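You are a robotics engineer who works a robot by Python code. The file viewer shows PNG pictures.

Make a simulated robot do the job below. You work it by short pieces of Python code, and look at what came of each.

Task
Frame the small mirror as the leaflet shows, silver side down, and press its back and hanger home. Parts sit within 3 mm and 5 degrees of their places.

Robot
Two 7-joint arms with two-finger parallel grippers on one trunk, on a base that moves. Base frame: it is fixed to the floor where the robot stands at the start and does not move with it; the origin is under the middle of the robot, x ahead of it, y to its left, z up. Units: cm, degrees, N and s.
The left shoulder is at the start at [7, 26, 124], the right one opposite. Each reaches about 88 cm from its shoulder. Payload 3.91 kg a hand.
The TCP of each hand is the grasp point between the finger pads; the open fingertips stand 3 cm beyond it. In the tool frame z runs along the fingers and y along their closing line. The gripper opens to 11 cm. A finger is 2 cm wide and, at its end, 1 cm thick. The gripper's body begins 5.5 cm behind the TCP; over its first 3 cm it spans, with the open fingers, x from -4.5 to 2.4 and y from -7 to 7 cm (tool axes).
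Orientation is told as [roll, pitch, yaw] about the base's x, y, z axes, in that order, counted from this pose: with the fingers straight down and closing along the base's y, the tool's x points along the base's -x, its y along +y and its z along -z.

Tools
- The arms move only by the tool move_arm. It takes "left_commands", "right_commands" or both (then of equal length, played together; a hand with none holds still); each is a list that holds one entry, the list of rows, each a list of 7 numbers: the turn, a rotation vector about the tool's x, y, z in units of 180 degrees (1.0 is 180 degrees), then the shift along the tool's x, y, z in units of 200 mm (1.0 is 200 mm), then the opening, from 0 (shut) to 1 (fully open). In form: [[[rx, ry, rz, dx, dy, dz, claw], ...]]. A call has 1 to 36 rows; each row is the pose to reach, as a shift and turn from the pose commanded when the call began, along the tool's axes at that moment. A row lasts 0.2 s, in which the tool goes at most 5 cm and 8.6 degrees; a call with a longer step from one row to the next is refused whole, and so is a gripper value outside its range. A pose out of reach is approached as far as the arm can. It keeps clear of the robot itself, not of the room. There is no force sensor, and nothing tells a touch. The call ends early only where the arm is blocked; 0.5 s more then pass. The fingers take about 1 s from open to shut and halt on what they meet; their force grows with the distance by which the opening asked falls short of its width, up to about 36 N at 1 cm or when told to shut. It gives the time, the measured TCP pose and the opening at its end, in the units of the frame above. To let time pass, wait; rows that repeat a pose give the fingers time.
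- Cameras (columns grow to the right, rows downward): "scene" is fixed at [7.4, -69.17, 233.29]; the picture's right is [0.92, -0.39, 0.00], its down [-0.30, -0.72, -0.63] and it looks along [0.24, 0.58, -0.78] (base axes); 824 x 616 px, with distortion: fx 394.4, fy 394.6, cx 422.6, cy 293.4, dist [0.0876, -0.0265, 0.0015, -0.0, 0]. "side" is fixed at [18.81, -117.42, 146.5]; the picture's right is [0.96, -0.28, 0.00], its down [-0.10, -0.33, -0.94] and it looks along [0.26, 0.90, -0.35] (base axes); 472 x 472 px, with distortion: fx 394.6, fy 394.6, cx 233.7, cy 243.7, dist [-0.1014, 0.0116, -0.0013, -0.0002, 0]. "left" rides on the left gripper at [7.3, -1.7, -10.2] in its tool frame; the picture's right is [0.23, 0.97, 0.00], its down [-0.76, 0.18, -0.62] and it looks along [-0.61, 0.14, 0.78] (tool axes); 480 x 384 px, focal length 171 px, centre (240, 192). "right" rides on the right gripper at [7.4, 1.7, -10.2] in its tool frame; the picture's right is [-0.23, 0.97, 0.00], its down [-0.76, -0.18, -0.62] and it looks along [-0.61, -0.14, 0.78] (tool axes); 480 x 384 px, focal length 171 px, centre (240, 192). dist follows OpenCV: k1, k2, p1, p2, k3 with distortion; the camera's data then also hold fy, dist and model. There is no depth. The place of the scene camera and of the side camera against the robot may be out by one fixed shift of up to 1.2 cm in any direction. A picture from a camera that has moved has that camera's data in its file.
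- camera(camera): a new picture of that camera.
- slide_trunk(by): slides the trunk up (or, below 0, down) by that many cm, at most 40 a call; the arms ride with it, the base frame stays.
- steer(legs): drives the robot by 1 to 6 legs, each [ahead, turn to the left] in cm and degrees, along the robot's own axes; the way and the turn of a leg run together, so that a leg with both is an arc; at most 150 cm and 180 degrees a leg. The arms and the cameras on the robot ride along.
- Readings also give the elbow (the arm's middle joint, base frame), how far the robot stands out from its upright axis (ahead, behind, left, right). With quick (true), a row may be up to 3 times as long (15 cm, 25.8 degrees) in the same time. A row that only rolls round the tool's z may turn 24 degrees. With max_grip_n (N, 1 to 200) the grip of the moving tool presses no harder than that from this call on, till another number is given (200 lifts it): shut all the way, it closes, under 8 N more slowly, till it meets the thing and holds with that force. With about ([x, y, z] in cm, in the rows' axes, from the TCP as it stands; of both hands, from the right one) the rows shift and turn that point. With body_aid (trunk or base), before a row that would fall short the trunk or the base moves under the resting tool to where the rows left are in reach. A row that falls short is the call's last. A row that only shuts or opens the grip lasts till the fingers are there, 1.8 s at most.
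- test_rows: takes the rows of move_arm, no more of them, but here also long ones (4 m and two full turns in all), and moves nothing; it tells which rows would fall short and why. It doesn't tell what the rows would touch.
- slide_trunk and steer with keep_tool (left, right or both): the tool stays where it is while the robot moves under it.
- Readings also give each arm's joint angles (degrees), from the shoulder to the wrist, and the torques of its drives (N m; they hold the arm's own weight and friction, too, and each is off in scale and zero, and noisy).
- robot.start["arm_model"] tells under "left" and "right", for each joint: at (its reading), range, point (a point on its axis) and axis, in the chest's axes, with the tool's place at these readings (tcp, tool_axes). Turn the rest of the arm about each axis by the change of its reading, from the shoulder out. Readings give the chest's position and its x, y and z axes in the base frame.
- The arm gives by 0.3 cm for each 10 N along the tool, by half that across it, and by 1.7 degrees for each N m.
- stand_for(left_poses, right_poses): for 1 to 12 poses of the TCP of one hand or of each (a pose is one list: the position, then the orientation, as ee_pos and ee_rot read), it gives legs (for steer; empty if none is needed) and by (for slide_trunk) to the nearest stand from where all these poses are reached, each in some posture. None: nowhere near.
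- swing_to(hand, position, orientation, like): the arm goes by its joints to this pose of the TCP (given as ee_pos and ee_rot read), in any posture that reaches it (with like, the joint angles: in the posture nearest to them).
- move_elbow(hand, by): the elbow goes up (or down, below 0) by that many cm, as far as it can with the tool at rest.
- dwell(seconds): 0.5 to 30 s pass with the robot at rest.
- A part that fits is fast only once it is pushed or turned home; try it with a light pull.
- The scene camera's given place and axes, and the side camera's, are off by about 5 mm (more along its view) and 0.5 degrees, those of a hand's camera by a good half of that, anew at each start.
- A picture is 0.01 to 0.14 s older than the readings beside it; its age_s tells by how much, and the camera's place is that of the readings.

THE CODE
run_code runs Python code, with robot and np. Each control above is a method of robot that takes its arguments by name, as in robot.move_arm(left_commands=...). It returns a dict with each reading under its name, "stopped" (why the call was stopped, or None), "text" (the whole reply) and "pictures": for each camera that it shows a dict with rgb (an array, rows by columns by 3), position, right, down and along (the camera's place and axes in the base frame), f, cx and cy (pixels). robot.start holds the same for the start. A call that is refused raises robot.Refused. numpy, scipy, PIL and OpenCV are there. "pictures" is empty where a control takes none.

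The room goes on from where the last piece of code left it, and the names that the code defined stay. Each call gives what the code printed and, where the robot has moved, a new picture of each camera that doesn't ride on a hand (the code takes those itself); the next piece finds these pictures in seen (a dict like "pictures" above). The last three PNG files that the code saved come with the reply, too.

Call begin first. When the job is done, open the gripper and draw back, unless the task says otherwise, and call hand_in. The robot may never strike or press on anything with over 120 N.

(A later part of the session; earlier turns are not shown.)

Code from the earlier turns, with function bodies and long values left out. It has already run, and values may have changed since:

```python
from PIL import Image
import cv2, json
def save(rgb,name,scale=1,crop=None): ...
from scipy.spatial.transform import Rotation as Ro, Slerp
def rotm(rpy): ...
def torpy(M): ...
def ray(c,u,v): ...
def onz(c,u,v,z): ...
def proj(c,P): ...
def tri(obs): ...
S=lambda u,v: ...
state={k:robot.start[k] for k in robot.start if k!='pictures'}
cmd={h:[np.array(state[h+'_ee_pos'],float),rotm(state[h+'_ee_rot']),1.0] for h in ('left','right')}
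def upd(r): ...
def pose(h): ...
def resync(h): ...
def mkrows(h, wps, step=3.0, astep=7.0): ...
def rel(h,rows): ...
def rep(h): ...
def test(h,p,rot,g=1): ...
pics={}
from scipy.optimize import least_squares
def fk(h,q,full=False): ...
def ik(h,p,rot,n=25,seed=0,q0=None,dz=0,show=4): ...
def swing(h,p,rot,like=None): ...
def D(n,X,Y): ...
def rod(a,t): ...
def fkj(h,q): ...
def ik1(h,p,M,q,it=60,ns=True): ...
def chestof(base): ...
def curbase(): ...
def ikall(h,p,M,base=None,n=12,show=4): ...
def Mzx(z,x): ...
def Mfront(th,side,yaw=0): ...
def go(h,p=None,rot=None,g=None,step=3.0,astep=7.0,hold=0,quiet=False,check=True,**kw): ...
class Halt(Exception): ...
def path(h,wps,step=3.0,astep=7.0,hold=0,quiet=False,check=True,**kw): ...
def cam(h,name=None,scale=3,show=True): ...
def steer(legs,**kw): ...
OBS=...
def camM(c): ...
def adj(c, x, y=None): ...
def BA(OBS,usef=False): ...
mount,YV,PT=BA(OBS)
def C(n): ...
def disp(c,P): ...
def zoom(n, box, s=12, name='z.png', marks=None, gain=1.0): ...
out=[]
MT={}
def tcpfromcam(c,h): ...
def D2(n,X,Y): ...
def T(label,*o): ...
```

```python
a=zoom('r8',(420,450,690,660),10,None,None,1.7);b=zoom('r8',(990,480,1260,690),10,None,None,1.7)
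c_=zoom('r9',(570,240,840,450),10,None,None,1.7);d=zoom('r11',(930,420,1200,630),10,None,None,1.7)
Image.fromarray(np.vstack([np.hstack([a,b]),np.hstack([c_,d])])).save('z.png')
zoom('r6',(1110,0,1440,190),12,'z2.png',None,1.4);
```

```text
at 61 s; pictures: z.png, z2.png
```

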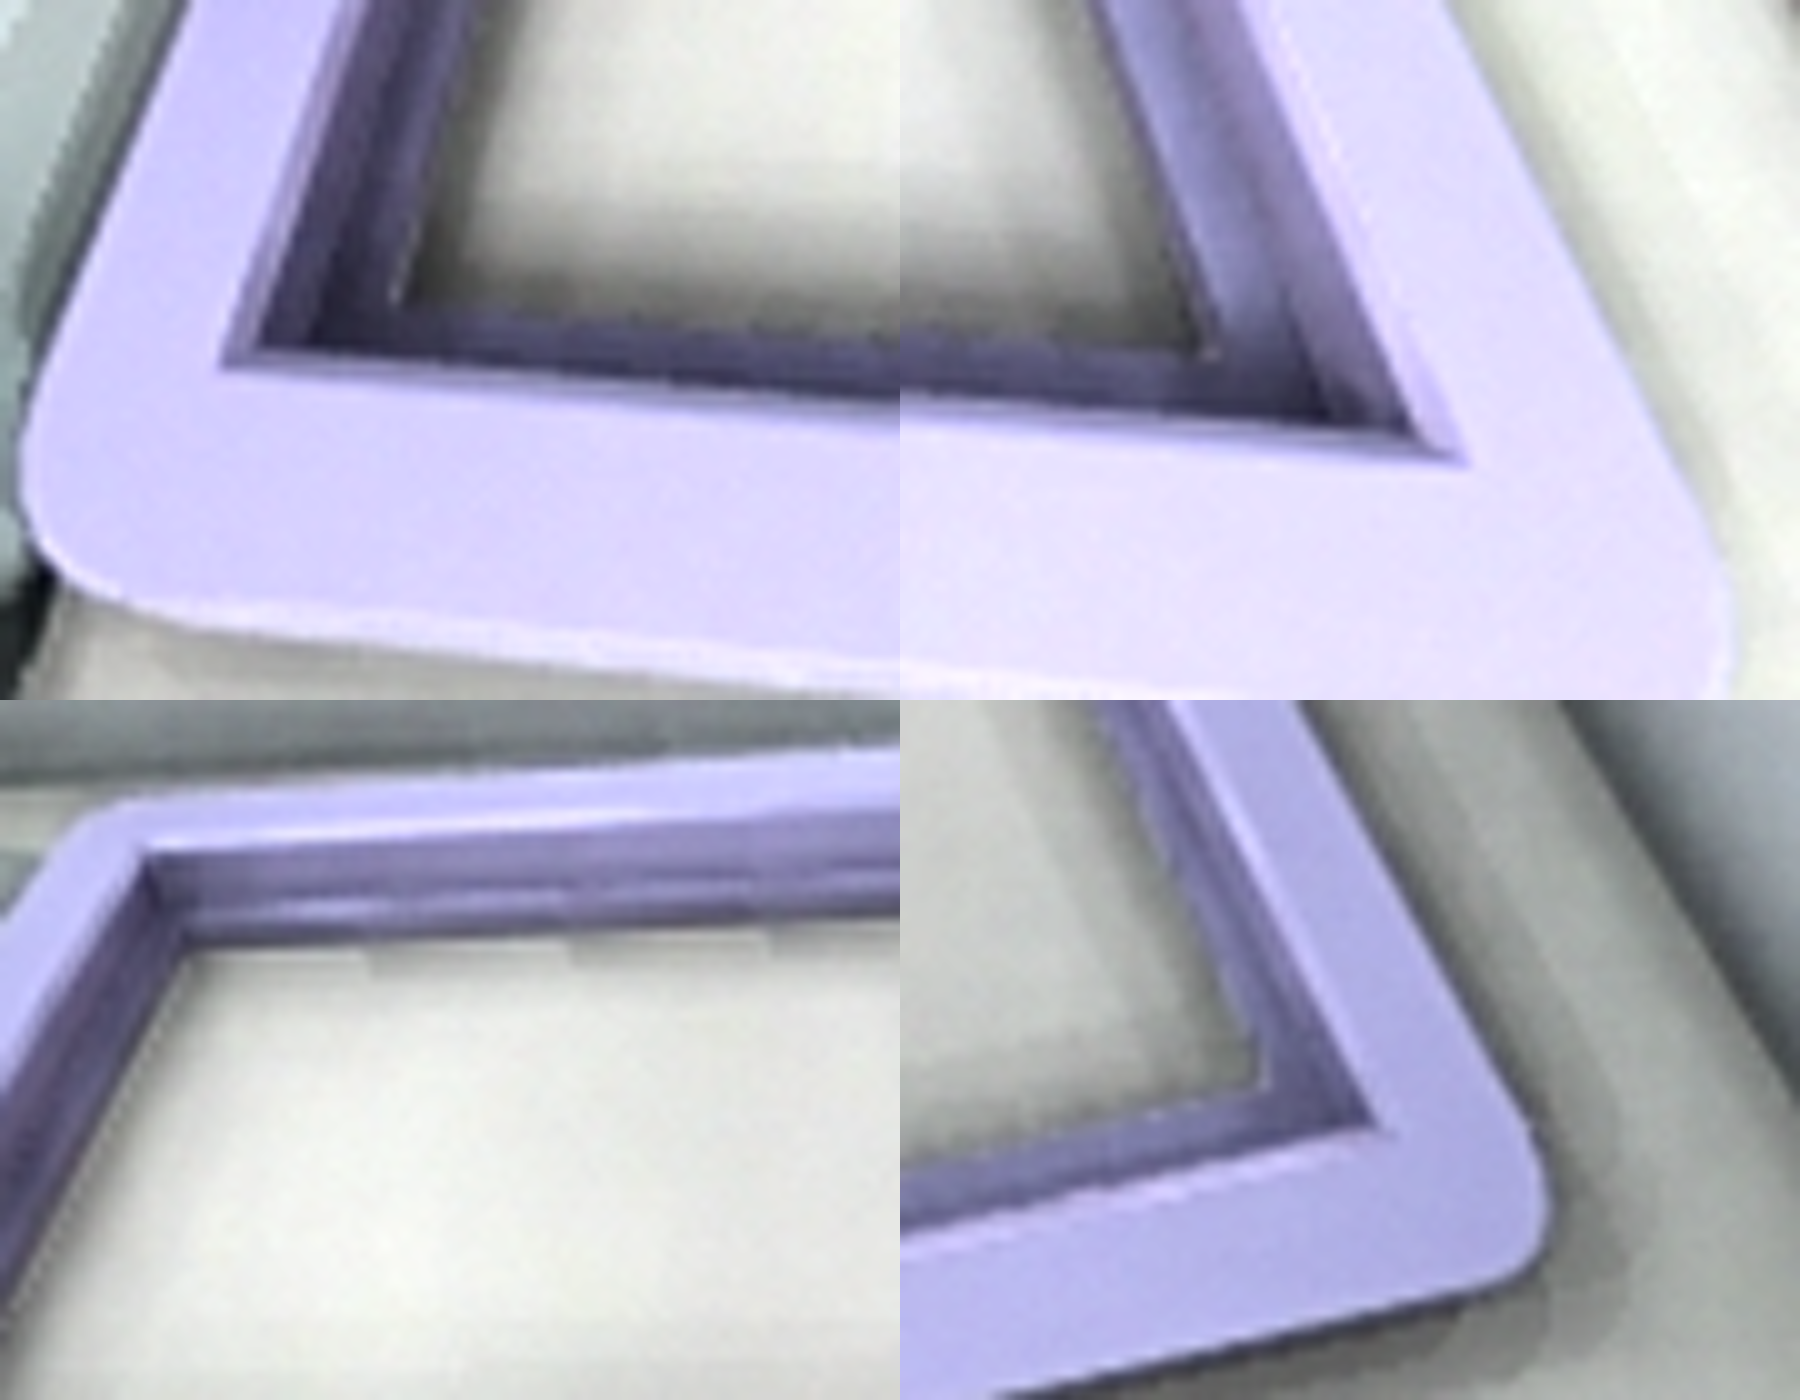

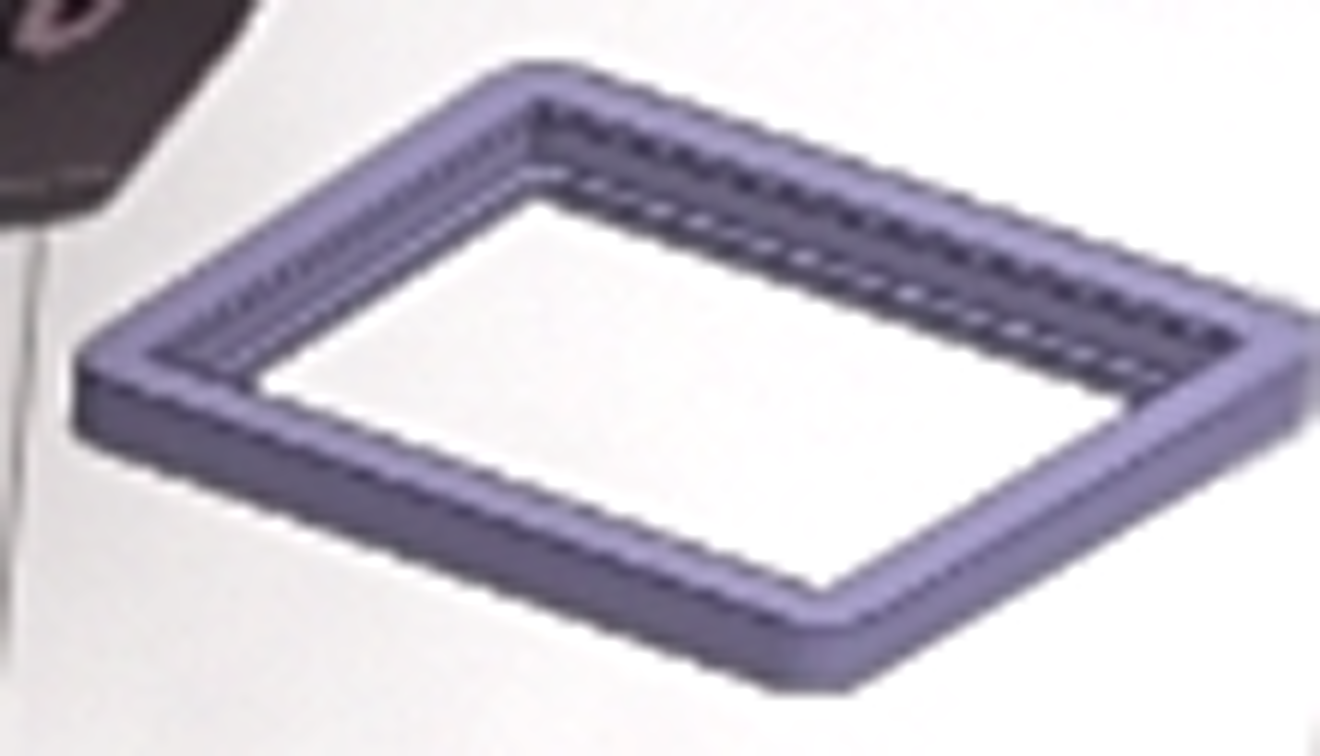

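```python
from scipy.ndimage import map_coordinates, gaussian_filter
from matplotlib.path import Path as MPath
```

```text
Traceback (most recent call last):
  File "code27", line 3, in <module>
    from matplotlib.path import Path as MPath
ModuleNotFoundError: No module named 'matplotlib'
at 61 s; pictures: none, as the robot has not moved
```

```python
from scipy.ndimage import map_coordinates, gaussian_filter
def gmask(h):
    m=np.zeros((750,1440),np.uint8)
    if h=='r':
        polys=[[(210,0),(230,140),(290,190),(430,315),(510,358),(552,350),(552,265),(485,160),(945,82),(888,203),(925,266),(965,255),(1110,70),(1190,40),(1200,0)]]
    else:
        polys=[[(335,0),(370,55),(460,185),(520,250),(552,250),(582,190),(540,80),(965,145),(898,255),(902,330),(945,336),(1020,290),(1125,185),(1190,140),(1235,70),(1200,0)]]
    for p in polys: cv2.fillPoly(m,[np.array(p,np.int32)],1)
    return m
GM={h:gmask(h) for h in 'lr'}
def free(n,uv):
    X=(480-uv[:,0])*3;Y=(250-uv[:,1])*3
    ok=(X>12)&(X<1428)&(Y>3)&(Y<738)
    ok[ok]&=GM[n[0]][Y[ok].astype(int),X[ok].astype(int)]==0
    return ok
def findedge(img,uv,nrm,k):
    s=np.arange(-k-1,k+1.01,0.25)
    pts=uv[:,None,:]+s[None,:,None]*nrm[:,None,:]-0.5
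    prof=np.stack([map_coordinates(img[...,c],[pts[...,1],pts[...,0]],order=1,mode='nearest') for c in range(img.shape[2])],-1)
    g=np.linalg.norm(prof[:,6:]-prof[:,:-6],axis=-1);sm=s[3:-3]
    i=g.argmax(1);ok=(i>0)&(i<g.shape[1]-1);i=np.clip(i,1,g.shape[1]-2);r=np.arange(len(i))
    a,b,c=g[r,i-1],g[r,i],g[r,i+1];off=np.clip(0.5*(a-c)/(a-2*b+c-1e-9),-1,1)
    return sm[i]+off*0.25,b,ok
def edgefit(views,segf,x0,sig,ks=(3,2,1.5),thr=8,N=24,feat=None,draw=None,usemask=True,verbose=True,pervw=True):
    # segf(x,cam,name)-> list of (A,B); per-view pose noise is fitted too
    x=np.array(x0,float);x0=x.copy();nx=len(x);Y=np.zeros((len(views),6));cams=[adj(pics[n],mount[n[0]]) if n[0] in 'lr' else pics[n] for n in views]
    imgs=[gaussian_filter((feat(pics[n]['rgb'].astype(float)) if feat else pics[n]['rgb'].astype(float)),(0.5,0.5,0)) for n in views]
    ts=(np.arange(N)+.5)/N;z6=np.zeros(6)
    for k in ks:
        data=[]
        for j,n in enumerate(views):
            c=adj(cams[j],z6,Y[j]);dd=[]
            for si,sg in enumerate(segf(x,cams[j],n)):
                if sg is None: continue
                A,B=sg[:2];P=A+ts[:,None]*(B-A);uv=proj(c,P);t=proj(c,P+0.01*(B-A))-uv;t/=np.linalg.norm(t,axis=1)[:,None];nr=np.stack([-t[:,1],t[:,0]],1)
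                off,st,ok=findedge(imgs[j],uv,nr,k);ok&=(st>thr)&((P-c['position'])@c['along']>1)
                if usemask and n[0] in 'lr': ok&=free(n,uv)
                if ok.sum()>2: dd.append((si,ts[ok],(uv+off[:,None]*nr)[ok],nr[ok]))
            data.append(dd)
        def f(z):
            xx=z[:nx];YY=z[nx:].reshape(-1,6);r=[]
            for j,n in enumerate(views):
                c=adj(cams[j],z6,YY[j]);sg=segf(xx,cams[j],n,) if False else segf(xx,cams[j],n);sg0=None
                for si,tt,uv,nr in data[j]:
                    s_=sg[si] if sg[si] is not None else segs0[j][si]
                    A,B=s_[:2];r.append(((proj(c,A+tt[:,None]*(B-A))-uv)*nr).sum(1)/0.6)
            r.append((xx-x0)/np.array(sig));r.append((YY/(np.array([.07,.07,.07,.09,.09,.09]) if pervw else 1e-4)).ravel())
            return np.concatenate(r)
        segs0=[segf(x,cams[j],n) for j,n in enumerate(views)]
        s=least_squares(f,np.r_[x,Y.ravel()],loss='soft_l1',f_scale=1.0,x_scale='jac',max_nfev=25)
        x=s.x[:nx];Y=s.x[nx:].reshape(-1,6)
    nr_=len(s.fun)-nx-Y.size;sd=np.sqrt(np.diag(np.linalg.inv(s.jac.T@s.jac)))[:nx]
    if verbose: print('n',nr_,'med px',round(np.median(np.abs(s.fun[:nr_]))*0.6,2),'\n x',x,'\n sd',sd)
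    for n in (draw or []):
        j=views.index(n);overlay(n,[sg for sg in segf(x,cams[j],n) if sg is not None],adj(cams[j],z6,Y[j]),[d[2] for d in data[j]])
    return x
def overlay(n,segs,c=None,dots=None,name=None):
    c=c or adj(pics[n],mount[n[0]])
    a=cv2.resize(np.ascontiguousarray(np.rot90(pics[n]['rgb'][:250],2)),None,fx=3,fy=3,interpolation=cv2.INTER_CUBIC)
    for sg in segs:
        p=disp(c,[sg[0],sg[1]])-0.5
        if np.abs(p).max()<1e4: cv2.line(a,tuple(int(v*16) for v in p[0]),tuple(int(v*16) for v in p[1]),(255,255,0),1,cv2.LINE_AA,4)
    for d in dots or []:
        for u,v in d: cv2.circle(a,(int((480-u)*3),int((250-v)*3)),1,(255,0,0),-1)
    Image.fromarray(a).save((name or n+'_o')+'.png')
def Rz(a): return Ro.from_euler('z',a,degrees=True).as_matrix()
def rect(c,Rm,hx,hy,z=0,cut=0):
    c=np.array(c,float);P=lambda x,y:c+Rm@np.array([x,y,z])
    return [(P(hx,-hy+cut),P(hx,hy-cut),Rm[:,0]),(P(-hx,-hy+cut),P(-hx,hy-cut),-Rm[:,0]),(P(-hx+cut,hy),P(hx-cut,hy),Rm[:,1]),(P(-hx+cut,-hy),P(hx-cut,-hy),-Rm[:,1])]
def framesegs(x,c,n):
    cx,cy,yaw,zt,A,B,a,b,ch=x[:9];Rm=Rz(yaw);o=[cx,cy,zt];out=[]
    for s in rect(o,Rm,A,B,0,1.3): out.append(s if (c['position']-s[0])@s[2]<-0.3 else None)
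    for s in rect(o,Rm,a,b,-ch,0.6): out.append(s if (c['position']-s[0])@s[2]<-1.0 else None)
    return out
FR=edgefit(['r5','r6','r7','r8','r9','r10','r11','r12'],framesegs,[71.72,-17.82,-2.45,85.85,7.65,9.85,5.82,8.03,0.2],[1,1,2,1,.5,.5,.3,.3,.1],draw=['r8','r12'])
```

```text
n 1156 med px 0.12 
 x [ 71.81 -17.85  -2.49  85.87   7.36   9.57   5.85   8.04   0.19] 
 sd [0.06 0.03 0.06 0.1  0.03 0.04 0.03 0.03 0.02]
at 61 s; pictures: r8_o.png, r12_o.png
```

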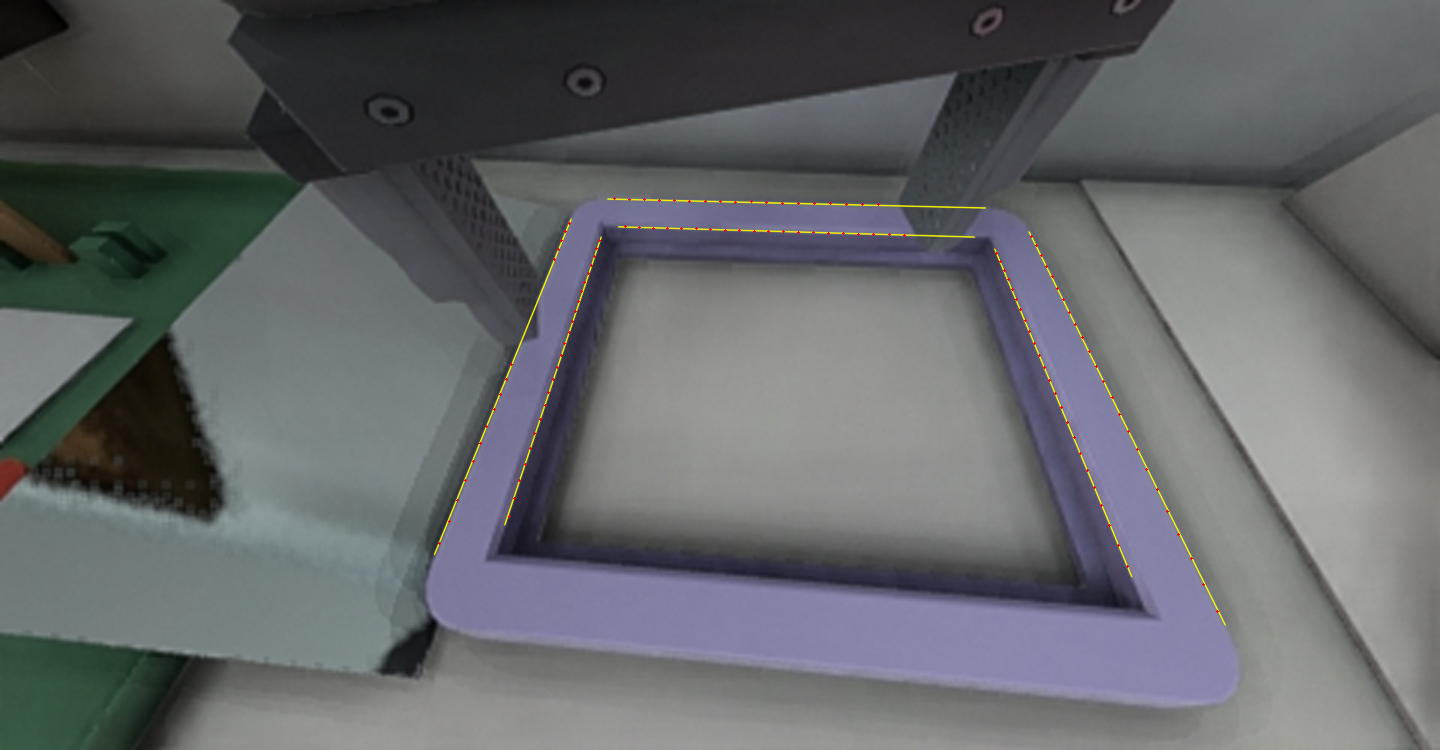

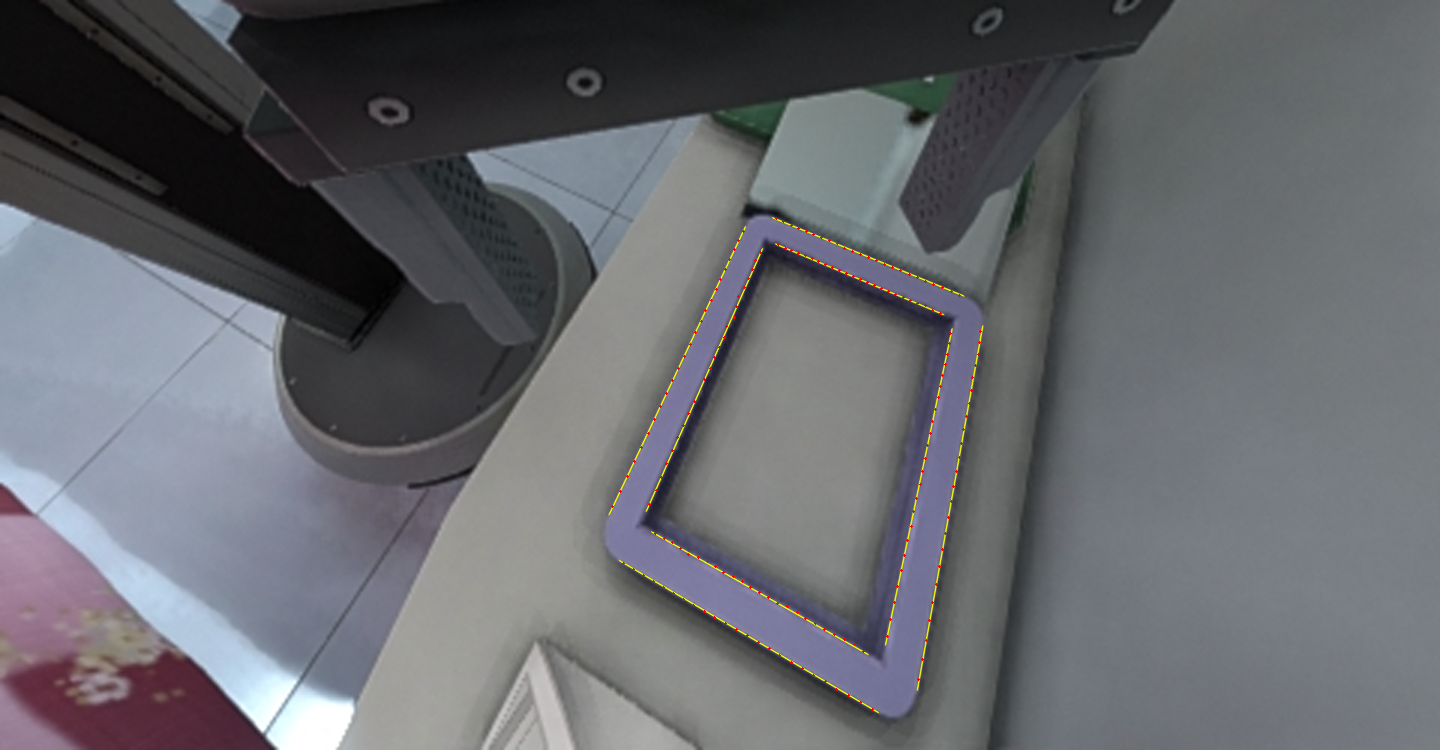

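```python
go('right',[62,-20,106],[0,-20,90])
go('right',[60,-12,110],[0,-65,90])
go('left',[61,8,104],[0,0,-90]);cam('right','r13')
go('left',g=0.0);cam('right','r14');cam('left','l10');
```

```text
right pos [ 62.11 -20.12 106.06] rot [  0.1 -19.8  89.7] w 10.99 | cmd [ 62. -20. 106.] [  0. -20.  90.] t 62.8
    q [110.6, 18.5, -107.3, 105.8, -53.9, 16.2, 92.7]
right pos [ 60.13 -12.13 110.05] rot [  0.3 -64.8  89.6] w 10.99 | cmd [ 60. -12. 110.] [  0. -65.  90.] t 64.6
    q [89.3, 30.9, -94.2, 113.2, -21.6, 5.9, 84.7]
left pos [ 61.03   7.93 103.99] rot [ -0.3   0.1 -89.7] w 10.99 | cmd [ 61.   8. 104.] [  0.   0. -90.] t 67.6
    q [116.9, 31.9, -118.7, 113.3, -68.6, 15.7, 78.8]
left pos [ 61.     7.98 104.02] rot [ -0.3   0.1 -90. ] w 0.0 | cmd [ 61.   8. 104.] [  0.   0. -90.] t 68.9
    q [116.9, 31.9, -118.7, 113.3, -68.7, 15.8, 78.6]
at 69 s; pictures: scene, side, r13.png, r14.png, l10.png
```

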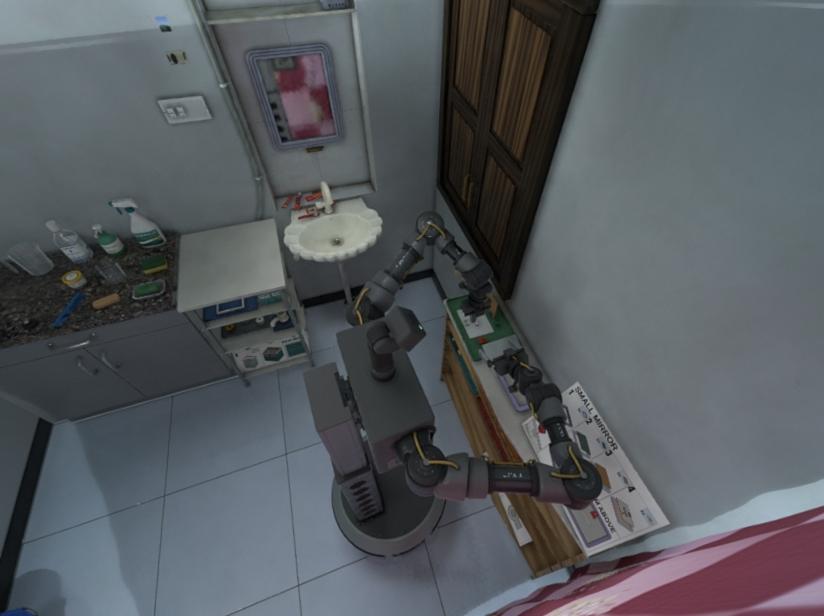

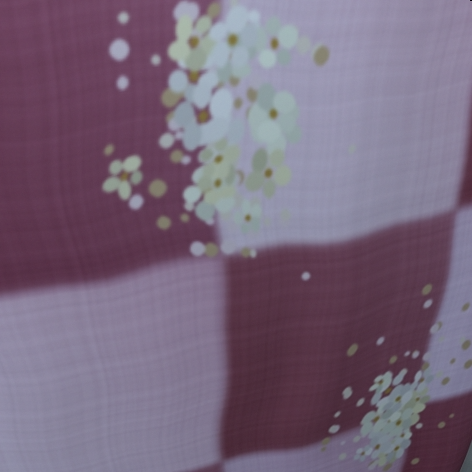

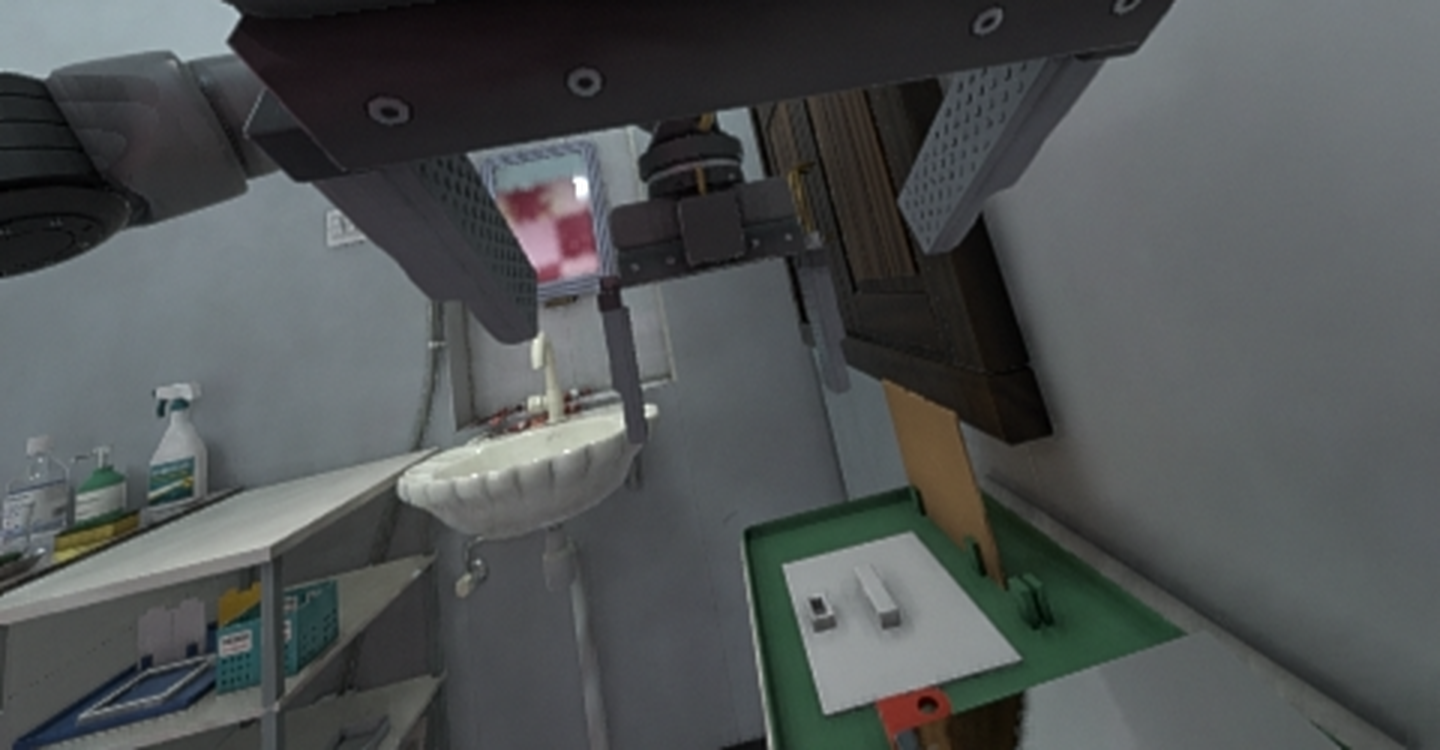

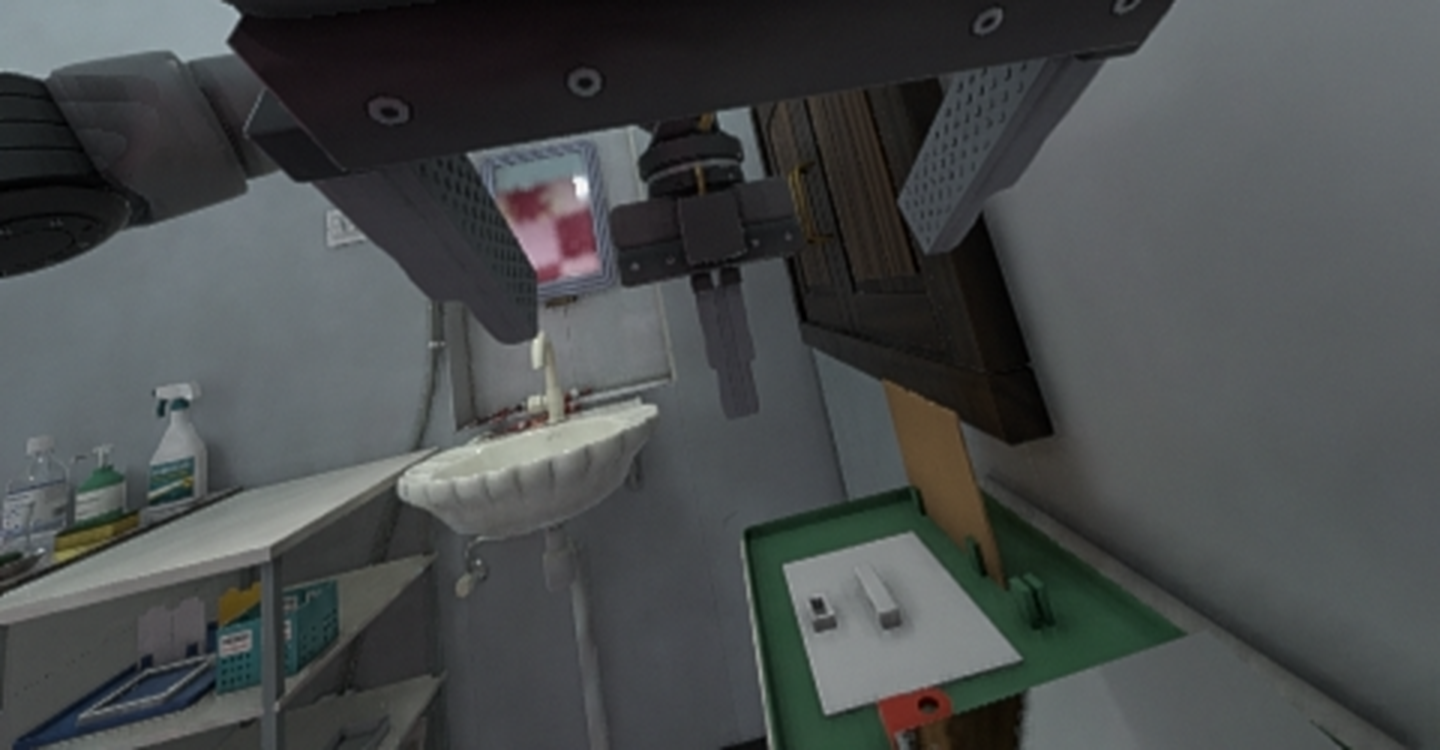

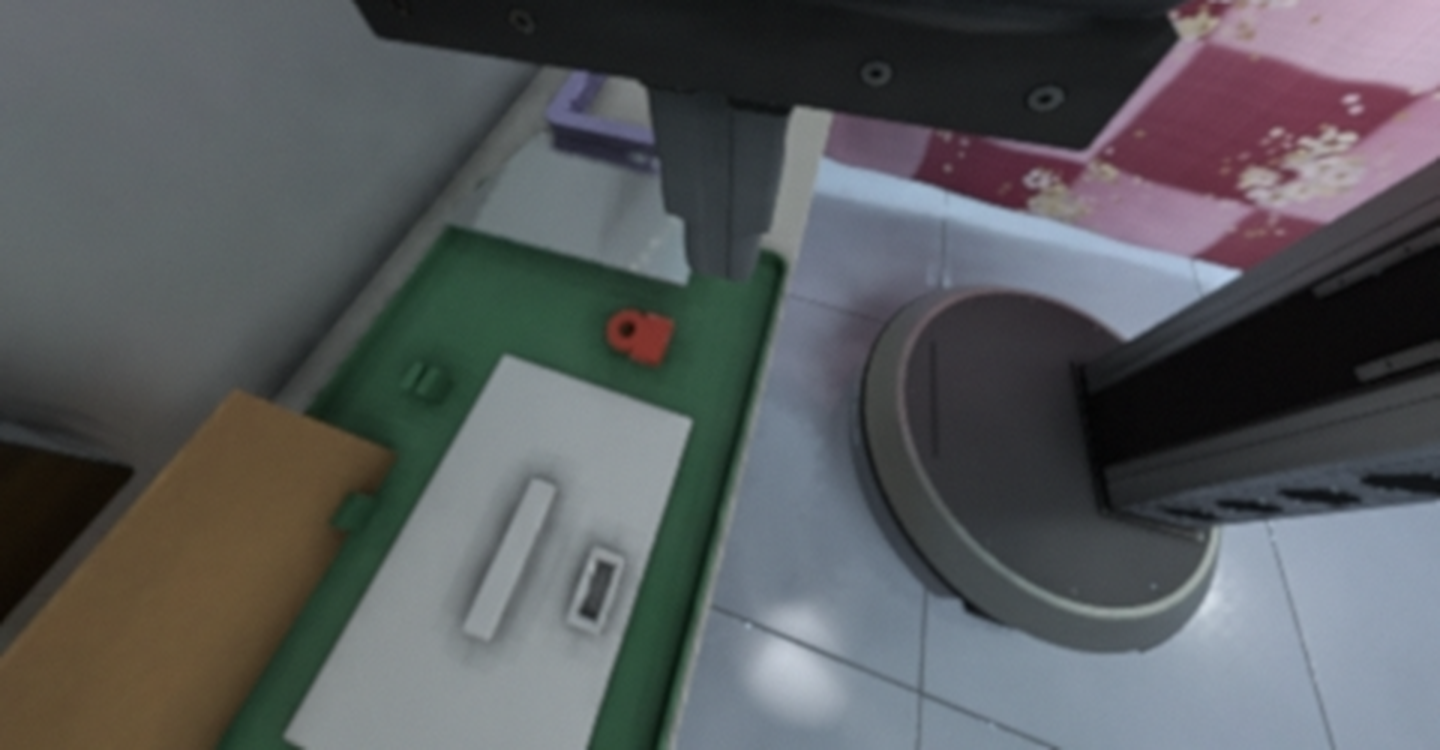

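```python
print(state['right_elbow'],state['stands out'])
def ortho(n,o,eu,ev,ur,vr,s=40,name='o.png',grid=1,gain=1.0,c=None,marks=None):
    c=c or (adj(pics[n],mount[n[0]],YV.get(n)) if n[0] in 'lr' else pics[n])
    us=np.arange(ur[0],ur[1],1/s)+.5/s;vs=np.arange(vr[0],vr[1],1/s)+.5/s
    U,V=np.meshgrid(us,vs);P=np.array(o)+U[...,None]*np.array(eu)+V[...,None]*np.array(ev)
    uv=proj(c,P.reshape(-1,3)).reshape(U.shape+(2,))-0.5
    a=cv2.remap(np.ascontiguousarray(pics[n]['rgb']),uv[...,0].astype(np.float32),uv[...,1].astype(np.float32),cv2.INTER_CUBIC)
    a=np.clip(a*float(gain),0,255).astype(np.uint8)
    if grid:
        for u in np.arange(np.ceil(ur[0]/grid)*grid,ur[1],grid):
            for v in np.arange(np.ceil(vr[0]/grid)*grid,vr[1],grid):
                cv2.circle(a,(int((u-ur[0])*s),int((v-vr[0])*s)),3 if abs(u)+abs(v)<1e-6 else 1,(255,255,0) if abs(u*v)>1e-6 else (255,0,0),-1)
    for sg in marks or []:
        q=[(int(((np.array(p)-o)@eu-ur[0])*s),int(((np.array(p)-o)@ev-vr[0])*s)) for p in sg[:2]];cv2.line(a,q[0],q[1],(0,255,255),1)
    if name: Image.fromarray(a).save(name)
    return a
p,M=cmd['left'][0],cmd['left'][1]
a=ortho('r14',p-M[:,0]*1,M[:,1],M[:,2],(-9,9),(-18,5),40,None,gain=1.8)
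b=ortho('r13',p-M[:,0]*2.2,M[:,1],M[:,2],(-9,9),(-18,5),40,None,gain=1.8)
Image.fromarray(np.hstack([a,b])).save('o.png')
T('window corner2',('r13',1012,444),('l4',645,173),('l5',444,243),('l10',134,468))
T('window at wall',('r13',1053,433),('r6',229,140),('r9',246,183));
```

```text
[53.14, -58.73, 123.21] [55.0, 28.4, 51.4, 49.2]
window corner2 [82.31 17.91 91.99] [[-0.4, 0.8], [-0.2, 0.2], [-0.0, -0.2], [-1.9, -1.1]]
window at wall [85.79 17.67 91.98] [[-0.5, 0.5], [0.1, -0.7], [0.3, 0.1]]
at 69 s; pictures: o.png
```

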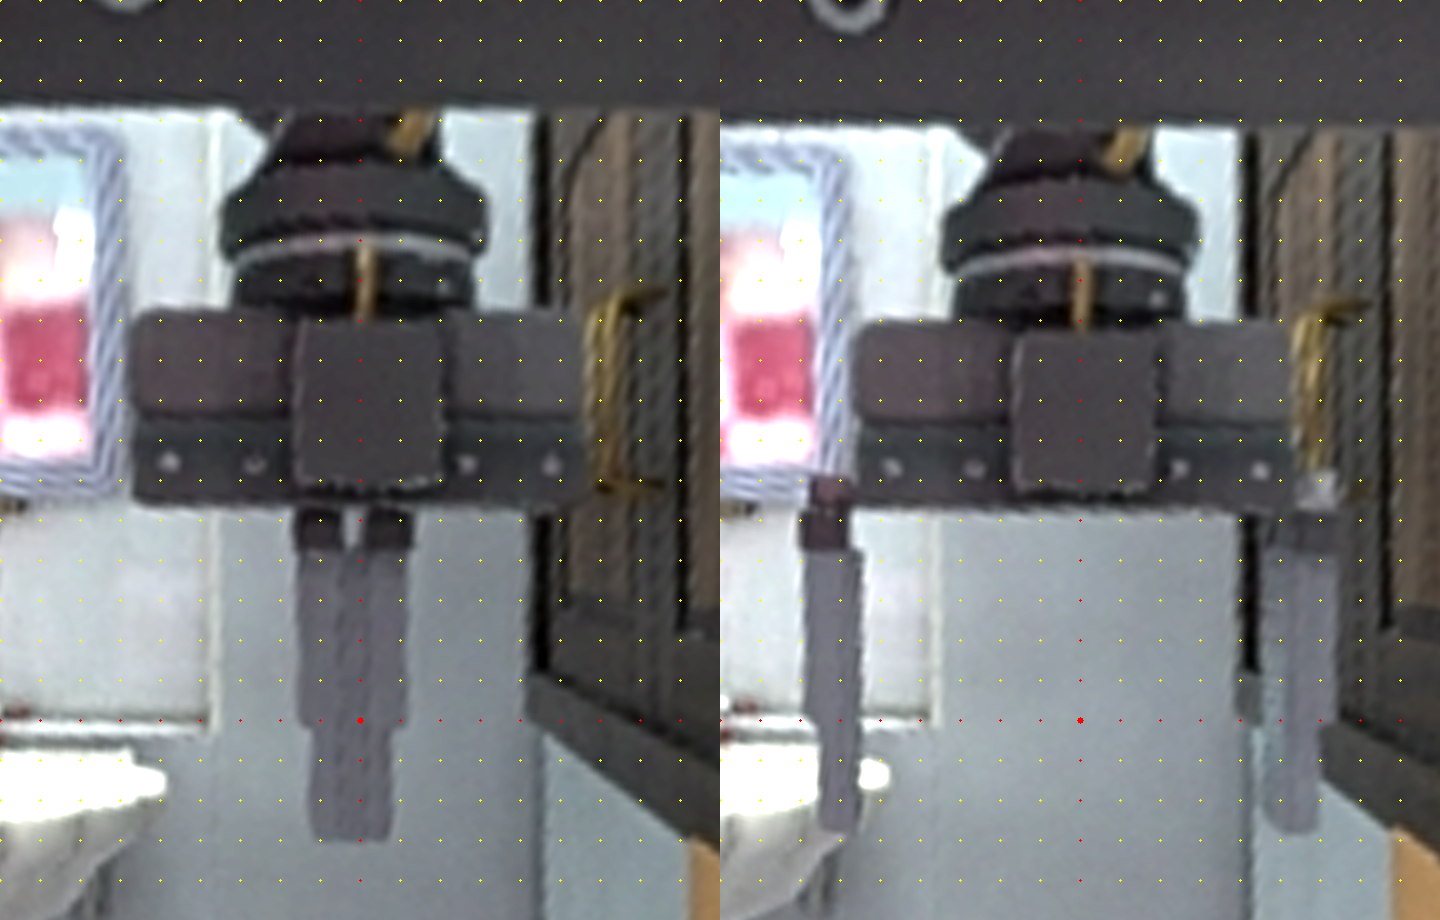

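```python
def simpath(h,wps,q,base,verbose=False):
    cp,Cc=chestof(base);worst=99;pp,Mp=wps[0];out=[]
    q,e,mg,P=ik1(h,Cc.T@(np.array(pp)-cp),Cc.T@Mp,q)
    for (p,M) in wps[1:]:
        rv=Ro.from_matrix(Mp.T@M).as_rotvec();n=max(2,int(np.degrees(np.linalg.norm(rv))/12),int(np.linalg.norm(np.array(p)-pp)/4));w=99
        for i in range(1,n+1):
            t=i/n;q,e,mg,P=ik1(h,Cc.T@(np.array(pp)+(np.array(p)-pp)*t-cp),Cc.T@Mp@Ro.from_rotvec(rv*t).as_matrix(),q,it=16)
            w=min(w,mg if e<0.2 else -e)
        out.append(round(w))
        if verbose: print('   ',round(w),np.round(q),np.round(cp+Cc@P[3]))
        pp,Mp=np.array(p,float),M
    return out,np.round(q)
W=[([71.3,3,89],rotm([-65,0,-2])),([68,5,100],rotm([-60,0,-2])),([62,0,106],rotm([0,0,0])),([60,-8,106],rotm([0,0,-92])),([60,-14,102],Mfront(50,1,-2.5)),([62,-17.4,92],Mfront(25,1,-2.5)),([61.5,-17.4,86.6],Mfront(10,1,-2.5))]
for bx in (2,7,12):
    for z in (116,124,132):
        print(bx,z,simpath('left',W,[65,42,-82,78,-45,35,127],[bx,-16,0,z]))
```

```text
2 116 ([37, 15, 18, 22, 6, -1], array([  75.,   -1., -109.,   92.,  -64.,  -96.,   82.]))
2 124 ([29, 16, 19, 20, 10, 15], array([  75.,   -8., -131.,   83.,  -41.,  -90.,   81.]))
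2 132 ([18, 16, 19, 20, 18, 1], array([  68.,  -13., -146.,   69.,  -14.,  -84.,   68.]))
7 116 ([33, 8, 18, 19, -2, -15], array([  85.,  -23., -147.,   89.,  -84.,  -60.,  172.]))
7 124 ([38, 6, 17, 17, -2, 0], array([  69.,   -4., -121.,   89.,  -52., -101.,   82.]))
7 132 ([39, 7, 18, 16, 7, 8], array([  65.,  -13., -139.,   74.,  -40.,  -93.,   87.]))
12 116 ([28, 0, 10, 15, -10, -19], array([  88.,  -23., -147.,  106.,  -84.,  -46.,  172.]))
12 124 ([36, -1, 8, 11, -13, -15], array([  51.,   -1.,  -99.,   92.,  -82., -115.,   89.]))
12 132 ([42, -1, 9, 9, -1, 11], array([  60.,  -10., -132.,   80.,  -48., -104.,   88.]))
at 69 s; pictures: none, as the robot has not moved
```

```python
def carry(dx):
    # drive straight; keep my record of the commanded poses
    b0=np.array(state['robot x, y, heading']);old={h:[cmd[h][0].copy(),cmd[h][1].copy()] for h in cmd}
    r=upd(robot.steer(legs=[[dx,0]]));b1=np.array(state['robot x, y, heading']);Rr=Rz(b1[2]-b0[2])
    for h in cmd:
        cmd[h][0]=np.r_[b1[:2],0]+Rr@(old[h][0]-np.r_[b0[:2],0]);cmd[h][1]=Rr@old[h][1];rep(h)
    print(r['stopped'],b1)
go('right',[62,-22,108],[0,-35,70])
carry(-9)
go('left',[62,8,104],[0,0,-30],g=5.0/11)
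hh=Rz(-2)@np.array([0,1,0.]);ph=np.radians(25);av=hh*np.cos(ph)+np.array([0,0,np.sin(ph)]);nu=-hh*np.sin(ph)+np.array([0,0,np.cos(ph)])
el=Rz(-2)@np.array([1.,0,0])
piv=np.array([71.98,-8.10,83.92]);PICK=piv+12.35*av+0.35*nu-el;MP=rotm([-65,0,-2]);print(PICK,MP[:,2],-av)
go('left',[66,7,100],[-60,0,-2])
go('left',PICK+6*av+[-1,0,2],MP)
cam('left','l11');cam('right','r15');
```

```text
right pos [ 62.05 -22.07 108.04] rot [  0.3 -35.   69.5] w 10.99 | cmd [ 62. -22. 108.] [  0. -35.  70.] t 70.6
    q [106.5, 31.6, -101.4, 118.6, -47.6, -0.2, 110.2]
left pos [ 52.27   8.01 103.92] rot [ -0.3   0.1 -90. ] w 0.0 | cmd [ 51.81   7.81 104.  ] [  0.    0.  -90.2] t 72.4
right pos [ 53.32 -22.1  107.94] rot [  0.4 -34.8  69.4] w 10.99 | cmd [ 52.71 -22.19 108.  ] [  0.  -35.   69.8] t 72.4
None [  2.65 -16.03  -0.2 ]
left pos [ 62.22   8.19 103.83] rot [ -0.3   0.5 -29.4] w 5.02 | cmd [ 62.   8. 104.] [  0.   0. -30.] t 74.6
    q [110.7, 24.2, -117.1, 84.1, -74.0, 21.0, 118.7]
[71.37  2.97 89.46] [-0.03 -0.91 -0.42] [-0.03 -0.91 -0.42]
left pos [ 66.18   7.3  100.08] rot [-60.1   0.   -1.7] w 5.02 | cmd [ 66.   7. 100.] [-60.   0.  -2.] t 77.2
    q [82.8, 39.8, -92.8, 63.2, -49.6, 52.3, 126.9]
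left pos [70.79  8.71 93.95] rot [-64.8   0.   -1.8] w 5.02 | cmd [70.56  8.41 93.99] [-65.   0.  -2.] t 78.3
    q [78.4, 24.1, -109.2, 27.8, -36.8, 78.5, 124.3]
at 78 s; pictures: scene, side, l11.png, r15.png
```

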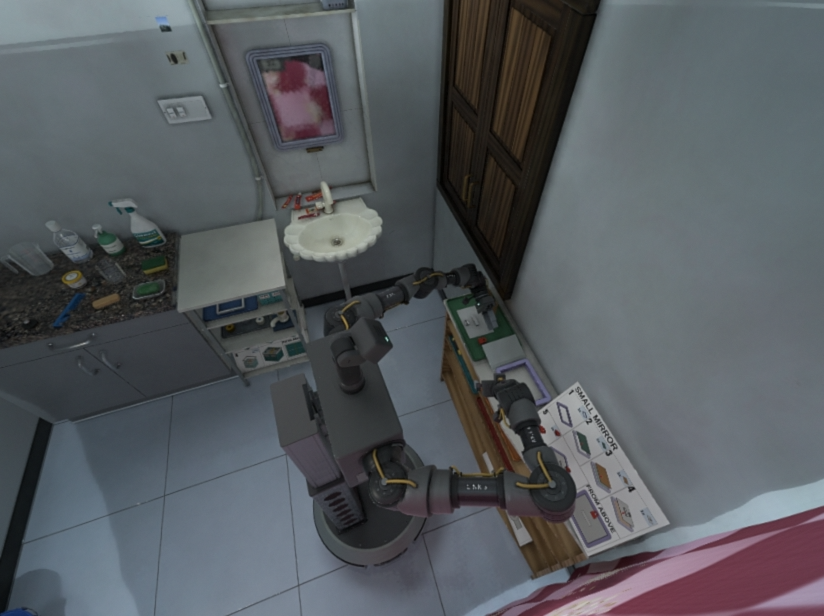

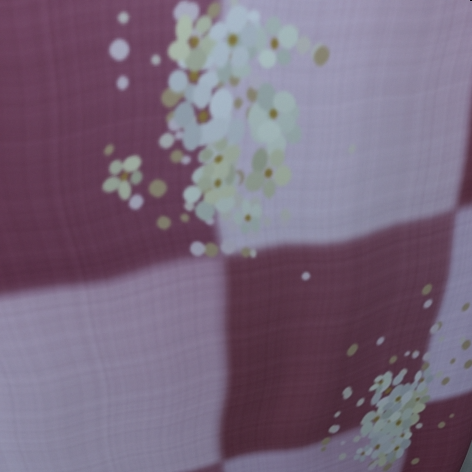

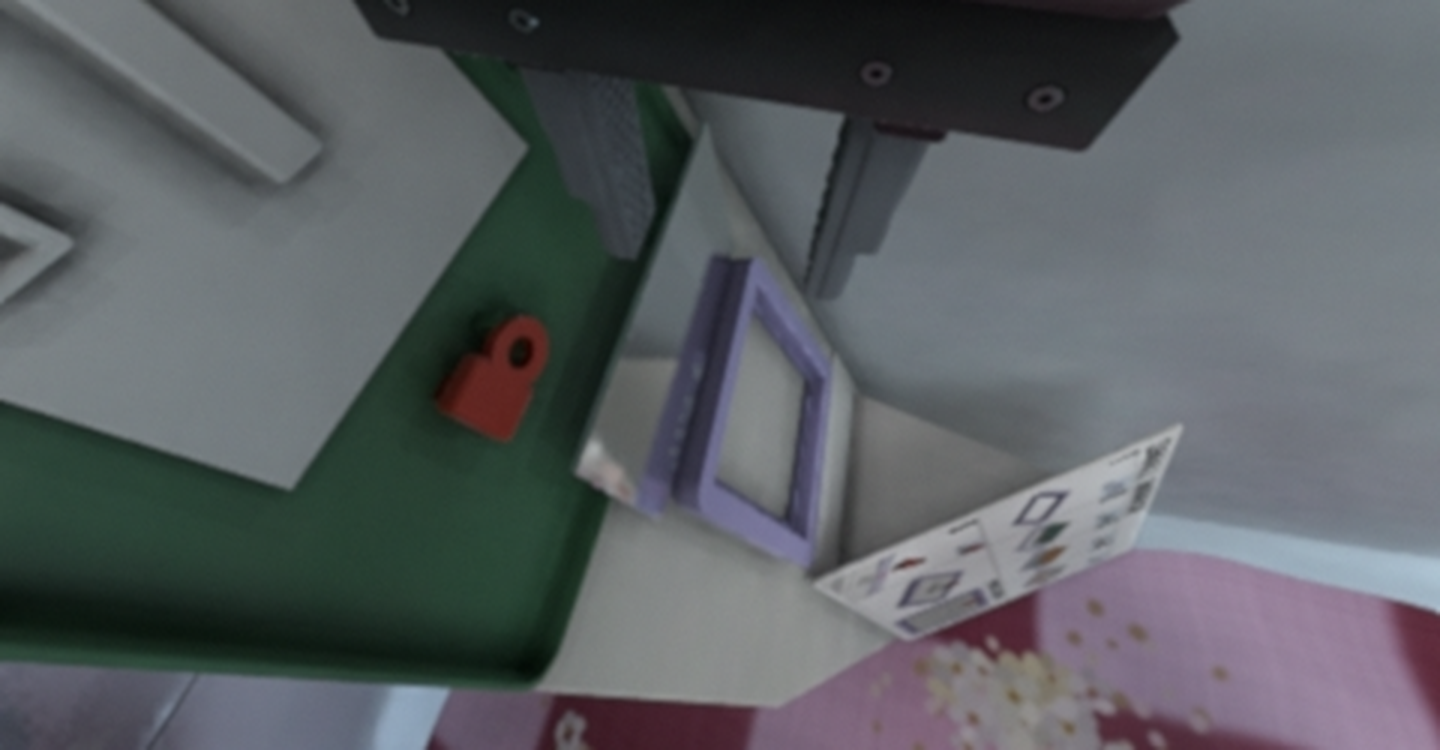

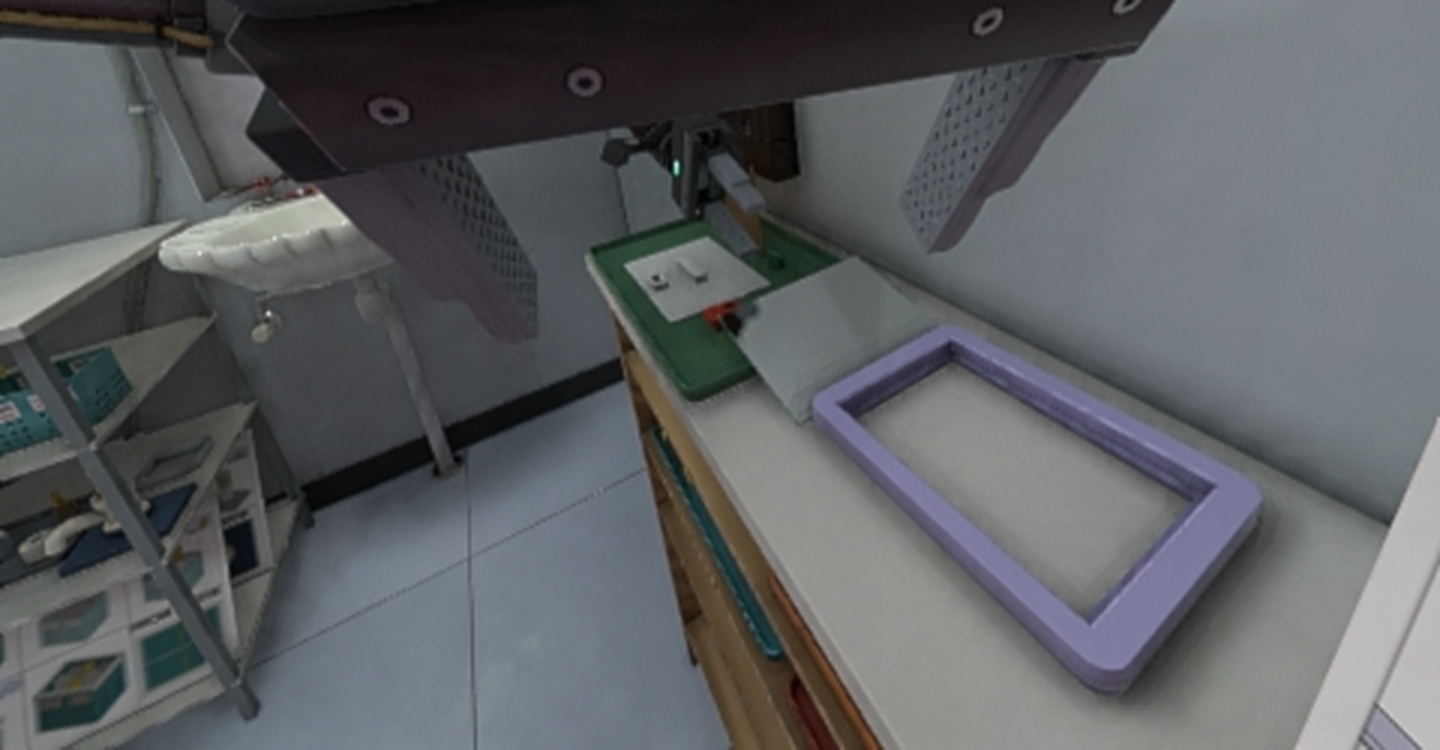

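```python
NT={'left':0,'right':0}
def trim(h,usecam=True,cap=8):
    ms=[pose(h)]
    if usecam: ms.append(tcpfromcam(robot.camera(camera=h)['pictures'][h],h[0]))
    for p,M in ms:
        NT[h]=min(NT[h]+1,cap);k=1/NT[h]
        cmd[h][0]=cmd[h][0]+k*(p-cmd[h][0]);cmd[h][1]=cmd[h][1]@Ro.from_rotvec(k*Ro.from_matrix(cmd[h][1].T@M).as_rotvec()).as_matrix()
def gof(h,*a,**k):
    # a move in free air, after which the record is trimmed
    q=k.pop('quiet',False);r=go(h,*a,quiet=True,**k);trim(h)
    if not q: rep(h);print('    q',state[h+'_joint angles'])
    return r
trim('left');trim('right')
PICK=piv+12.35*av+0.35*nu-1.5*el
gof('left',PICK+4*av+[0,0,0.5],MP)
gof('right',[58,-8,100],[0,-65,65])
cam('left','l12');cam('right','r16');print(state['left_elbow'],state['right_elbow'])
```

```text
left pos [70.92  6.73 91.66] rot [-65.3   0.3  -1.8] w 5.02 | cmd [70.93  6.63 91.64] [-65.12   0.15  -1.9 ] t 79.2
    q [75.4, 20.8, -108.9, 24.0, -33.6, 78.8, 126.1]
right pos [ 57.98  -8.22 100.11] rot [ -0.8 -64.9  65.8] w 10.99 | cmd [ 57.95  -8.11 100.04] [ -0.4  -64.97  65.41] t 81.1
    q [77.7, 21.9, -99.3, 104.5, -11.0, -21.5, 83.2]
[45.05, 20.93, 114.13] [45.42, -53.35, 115.65]
at 81 s; pictures: scene, side, l12.png, r16.png
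```

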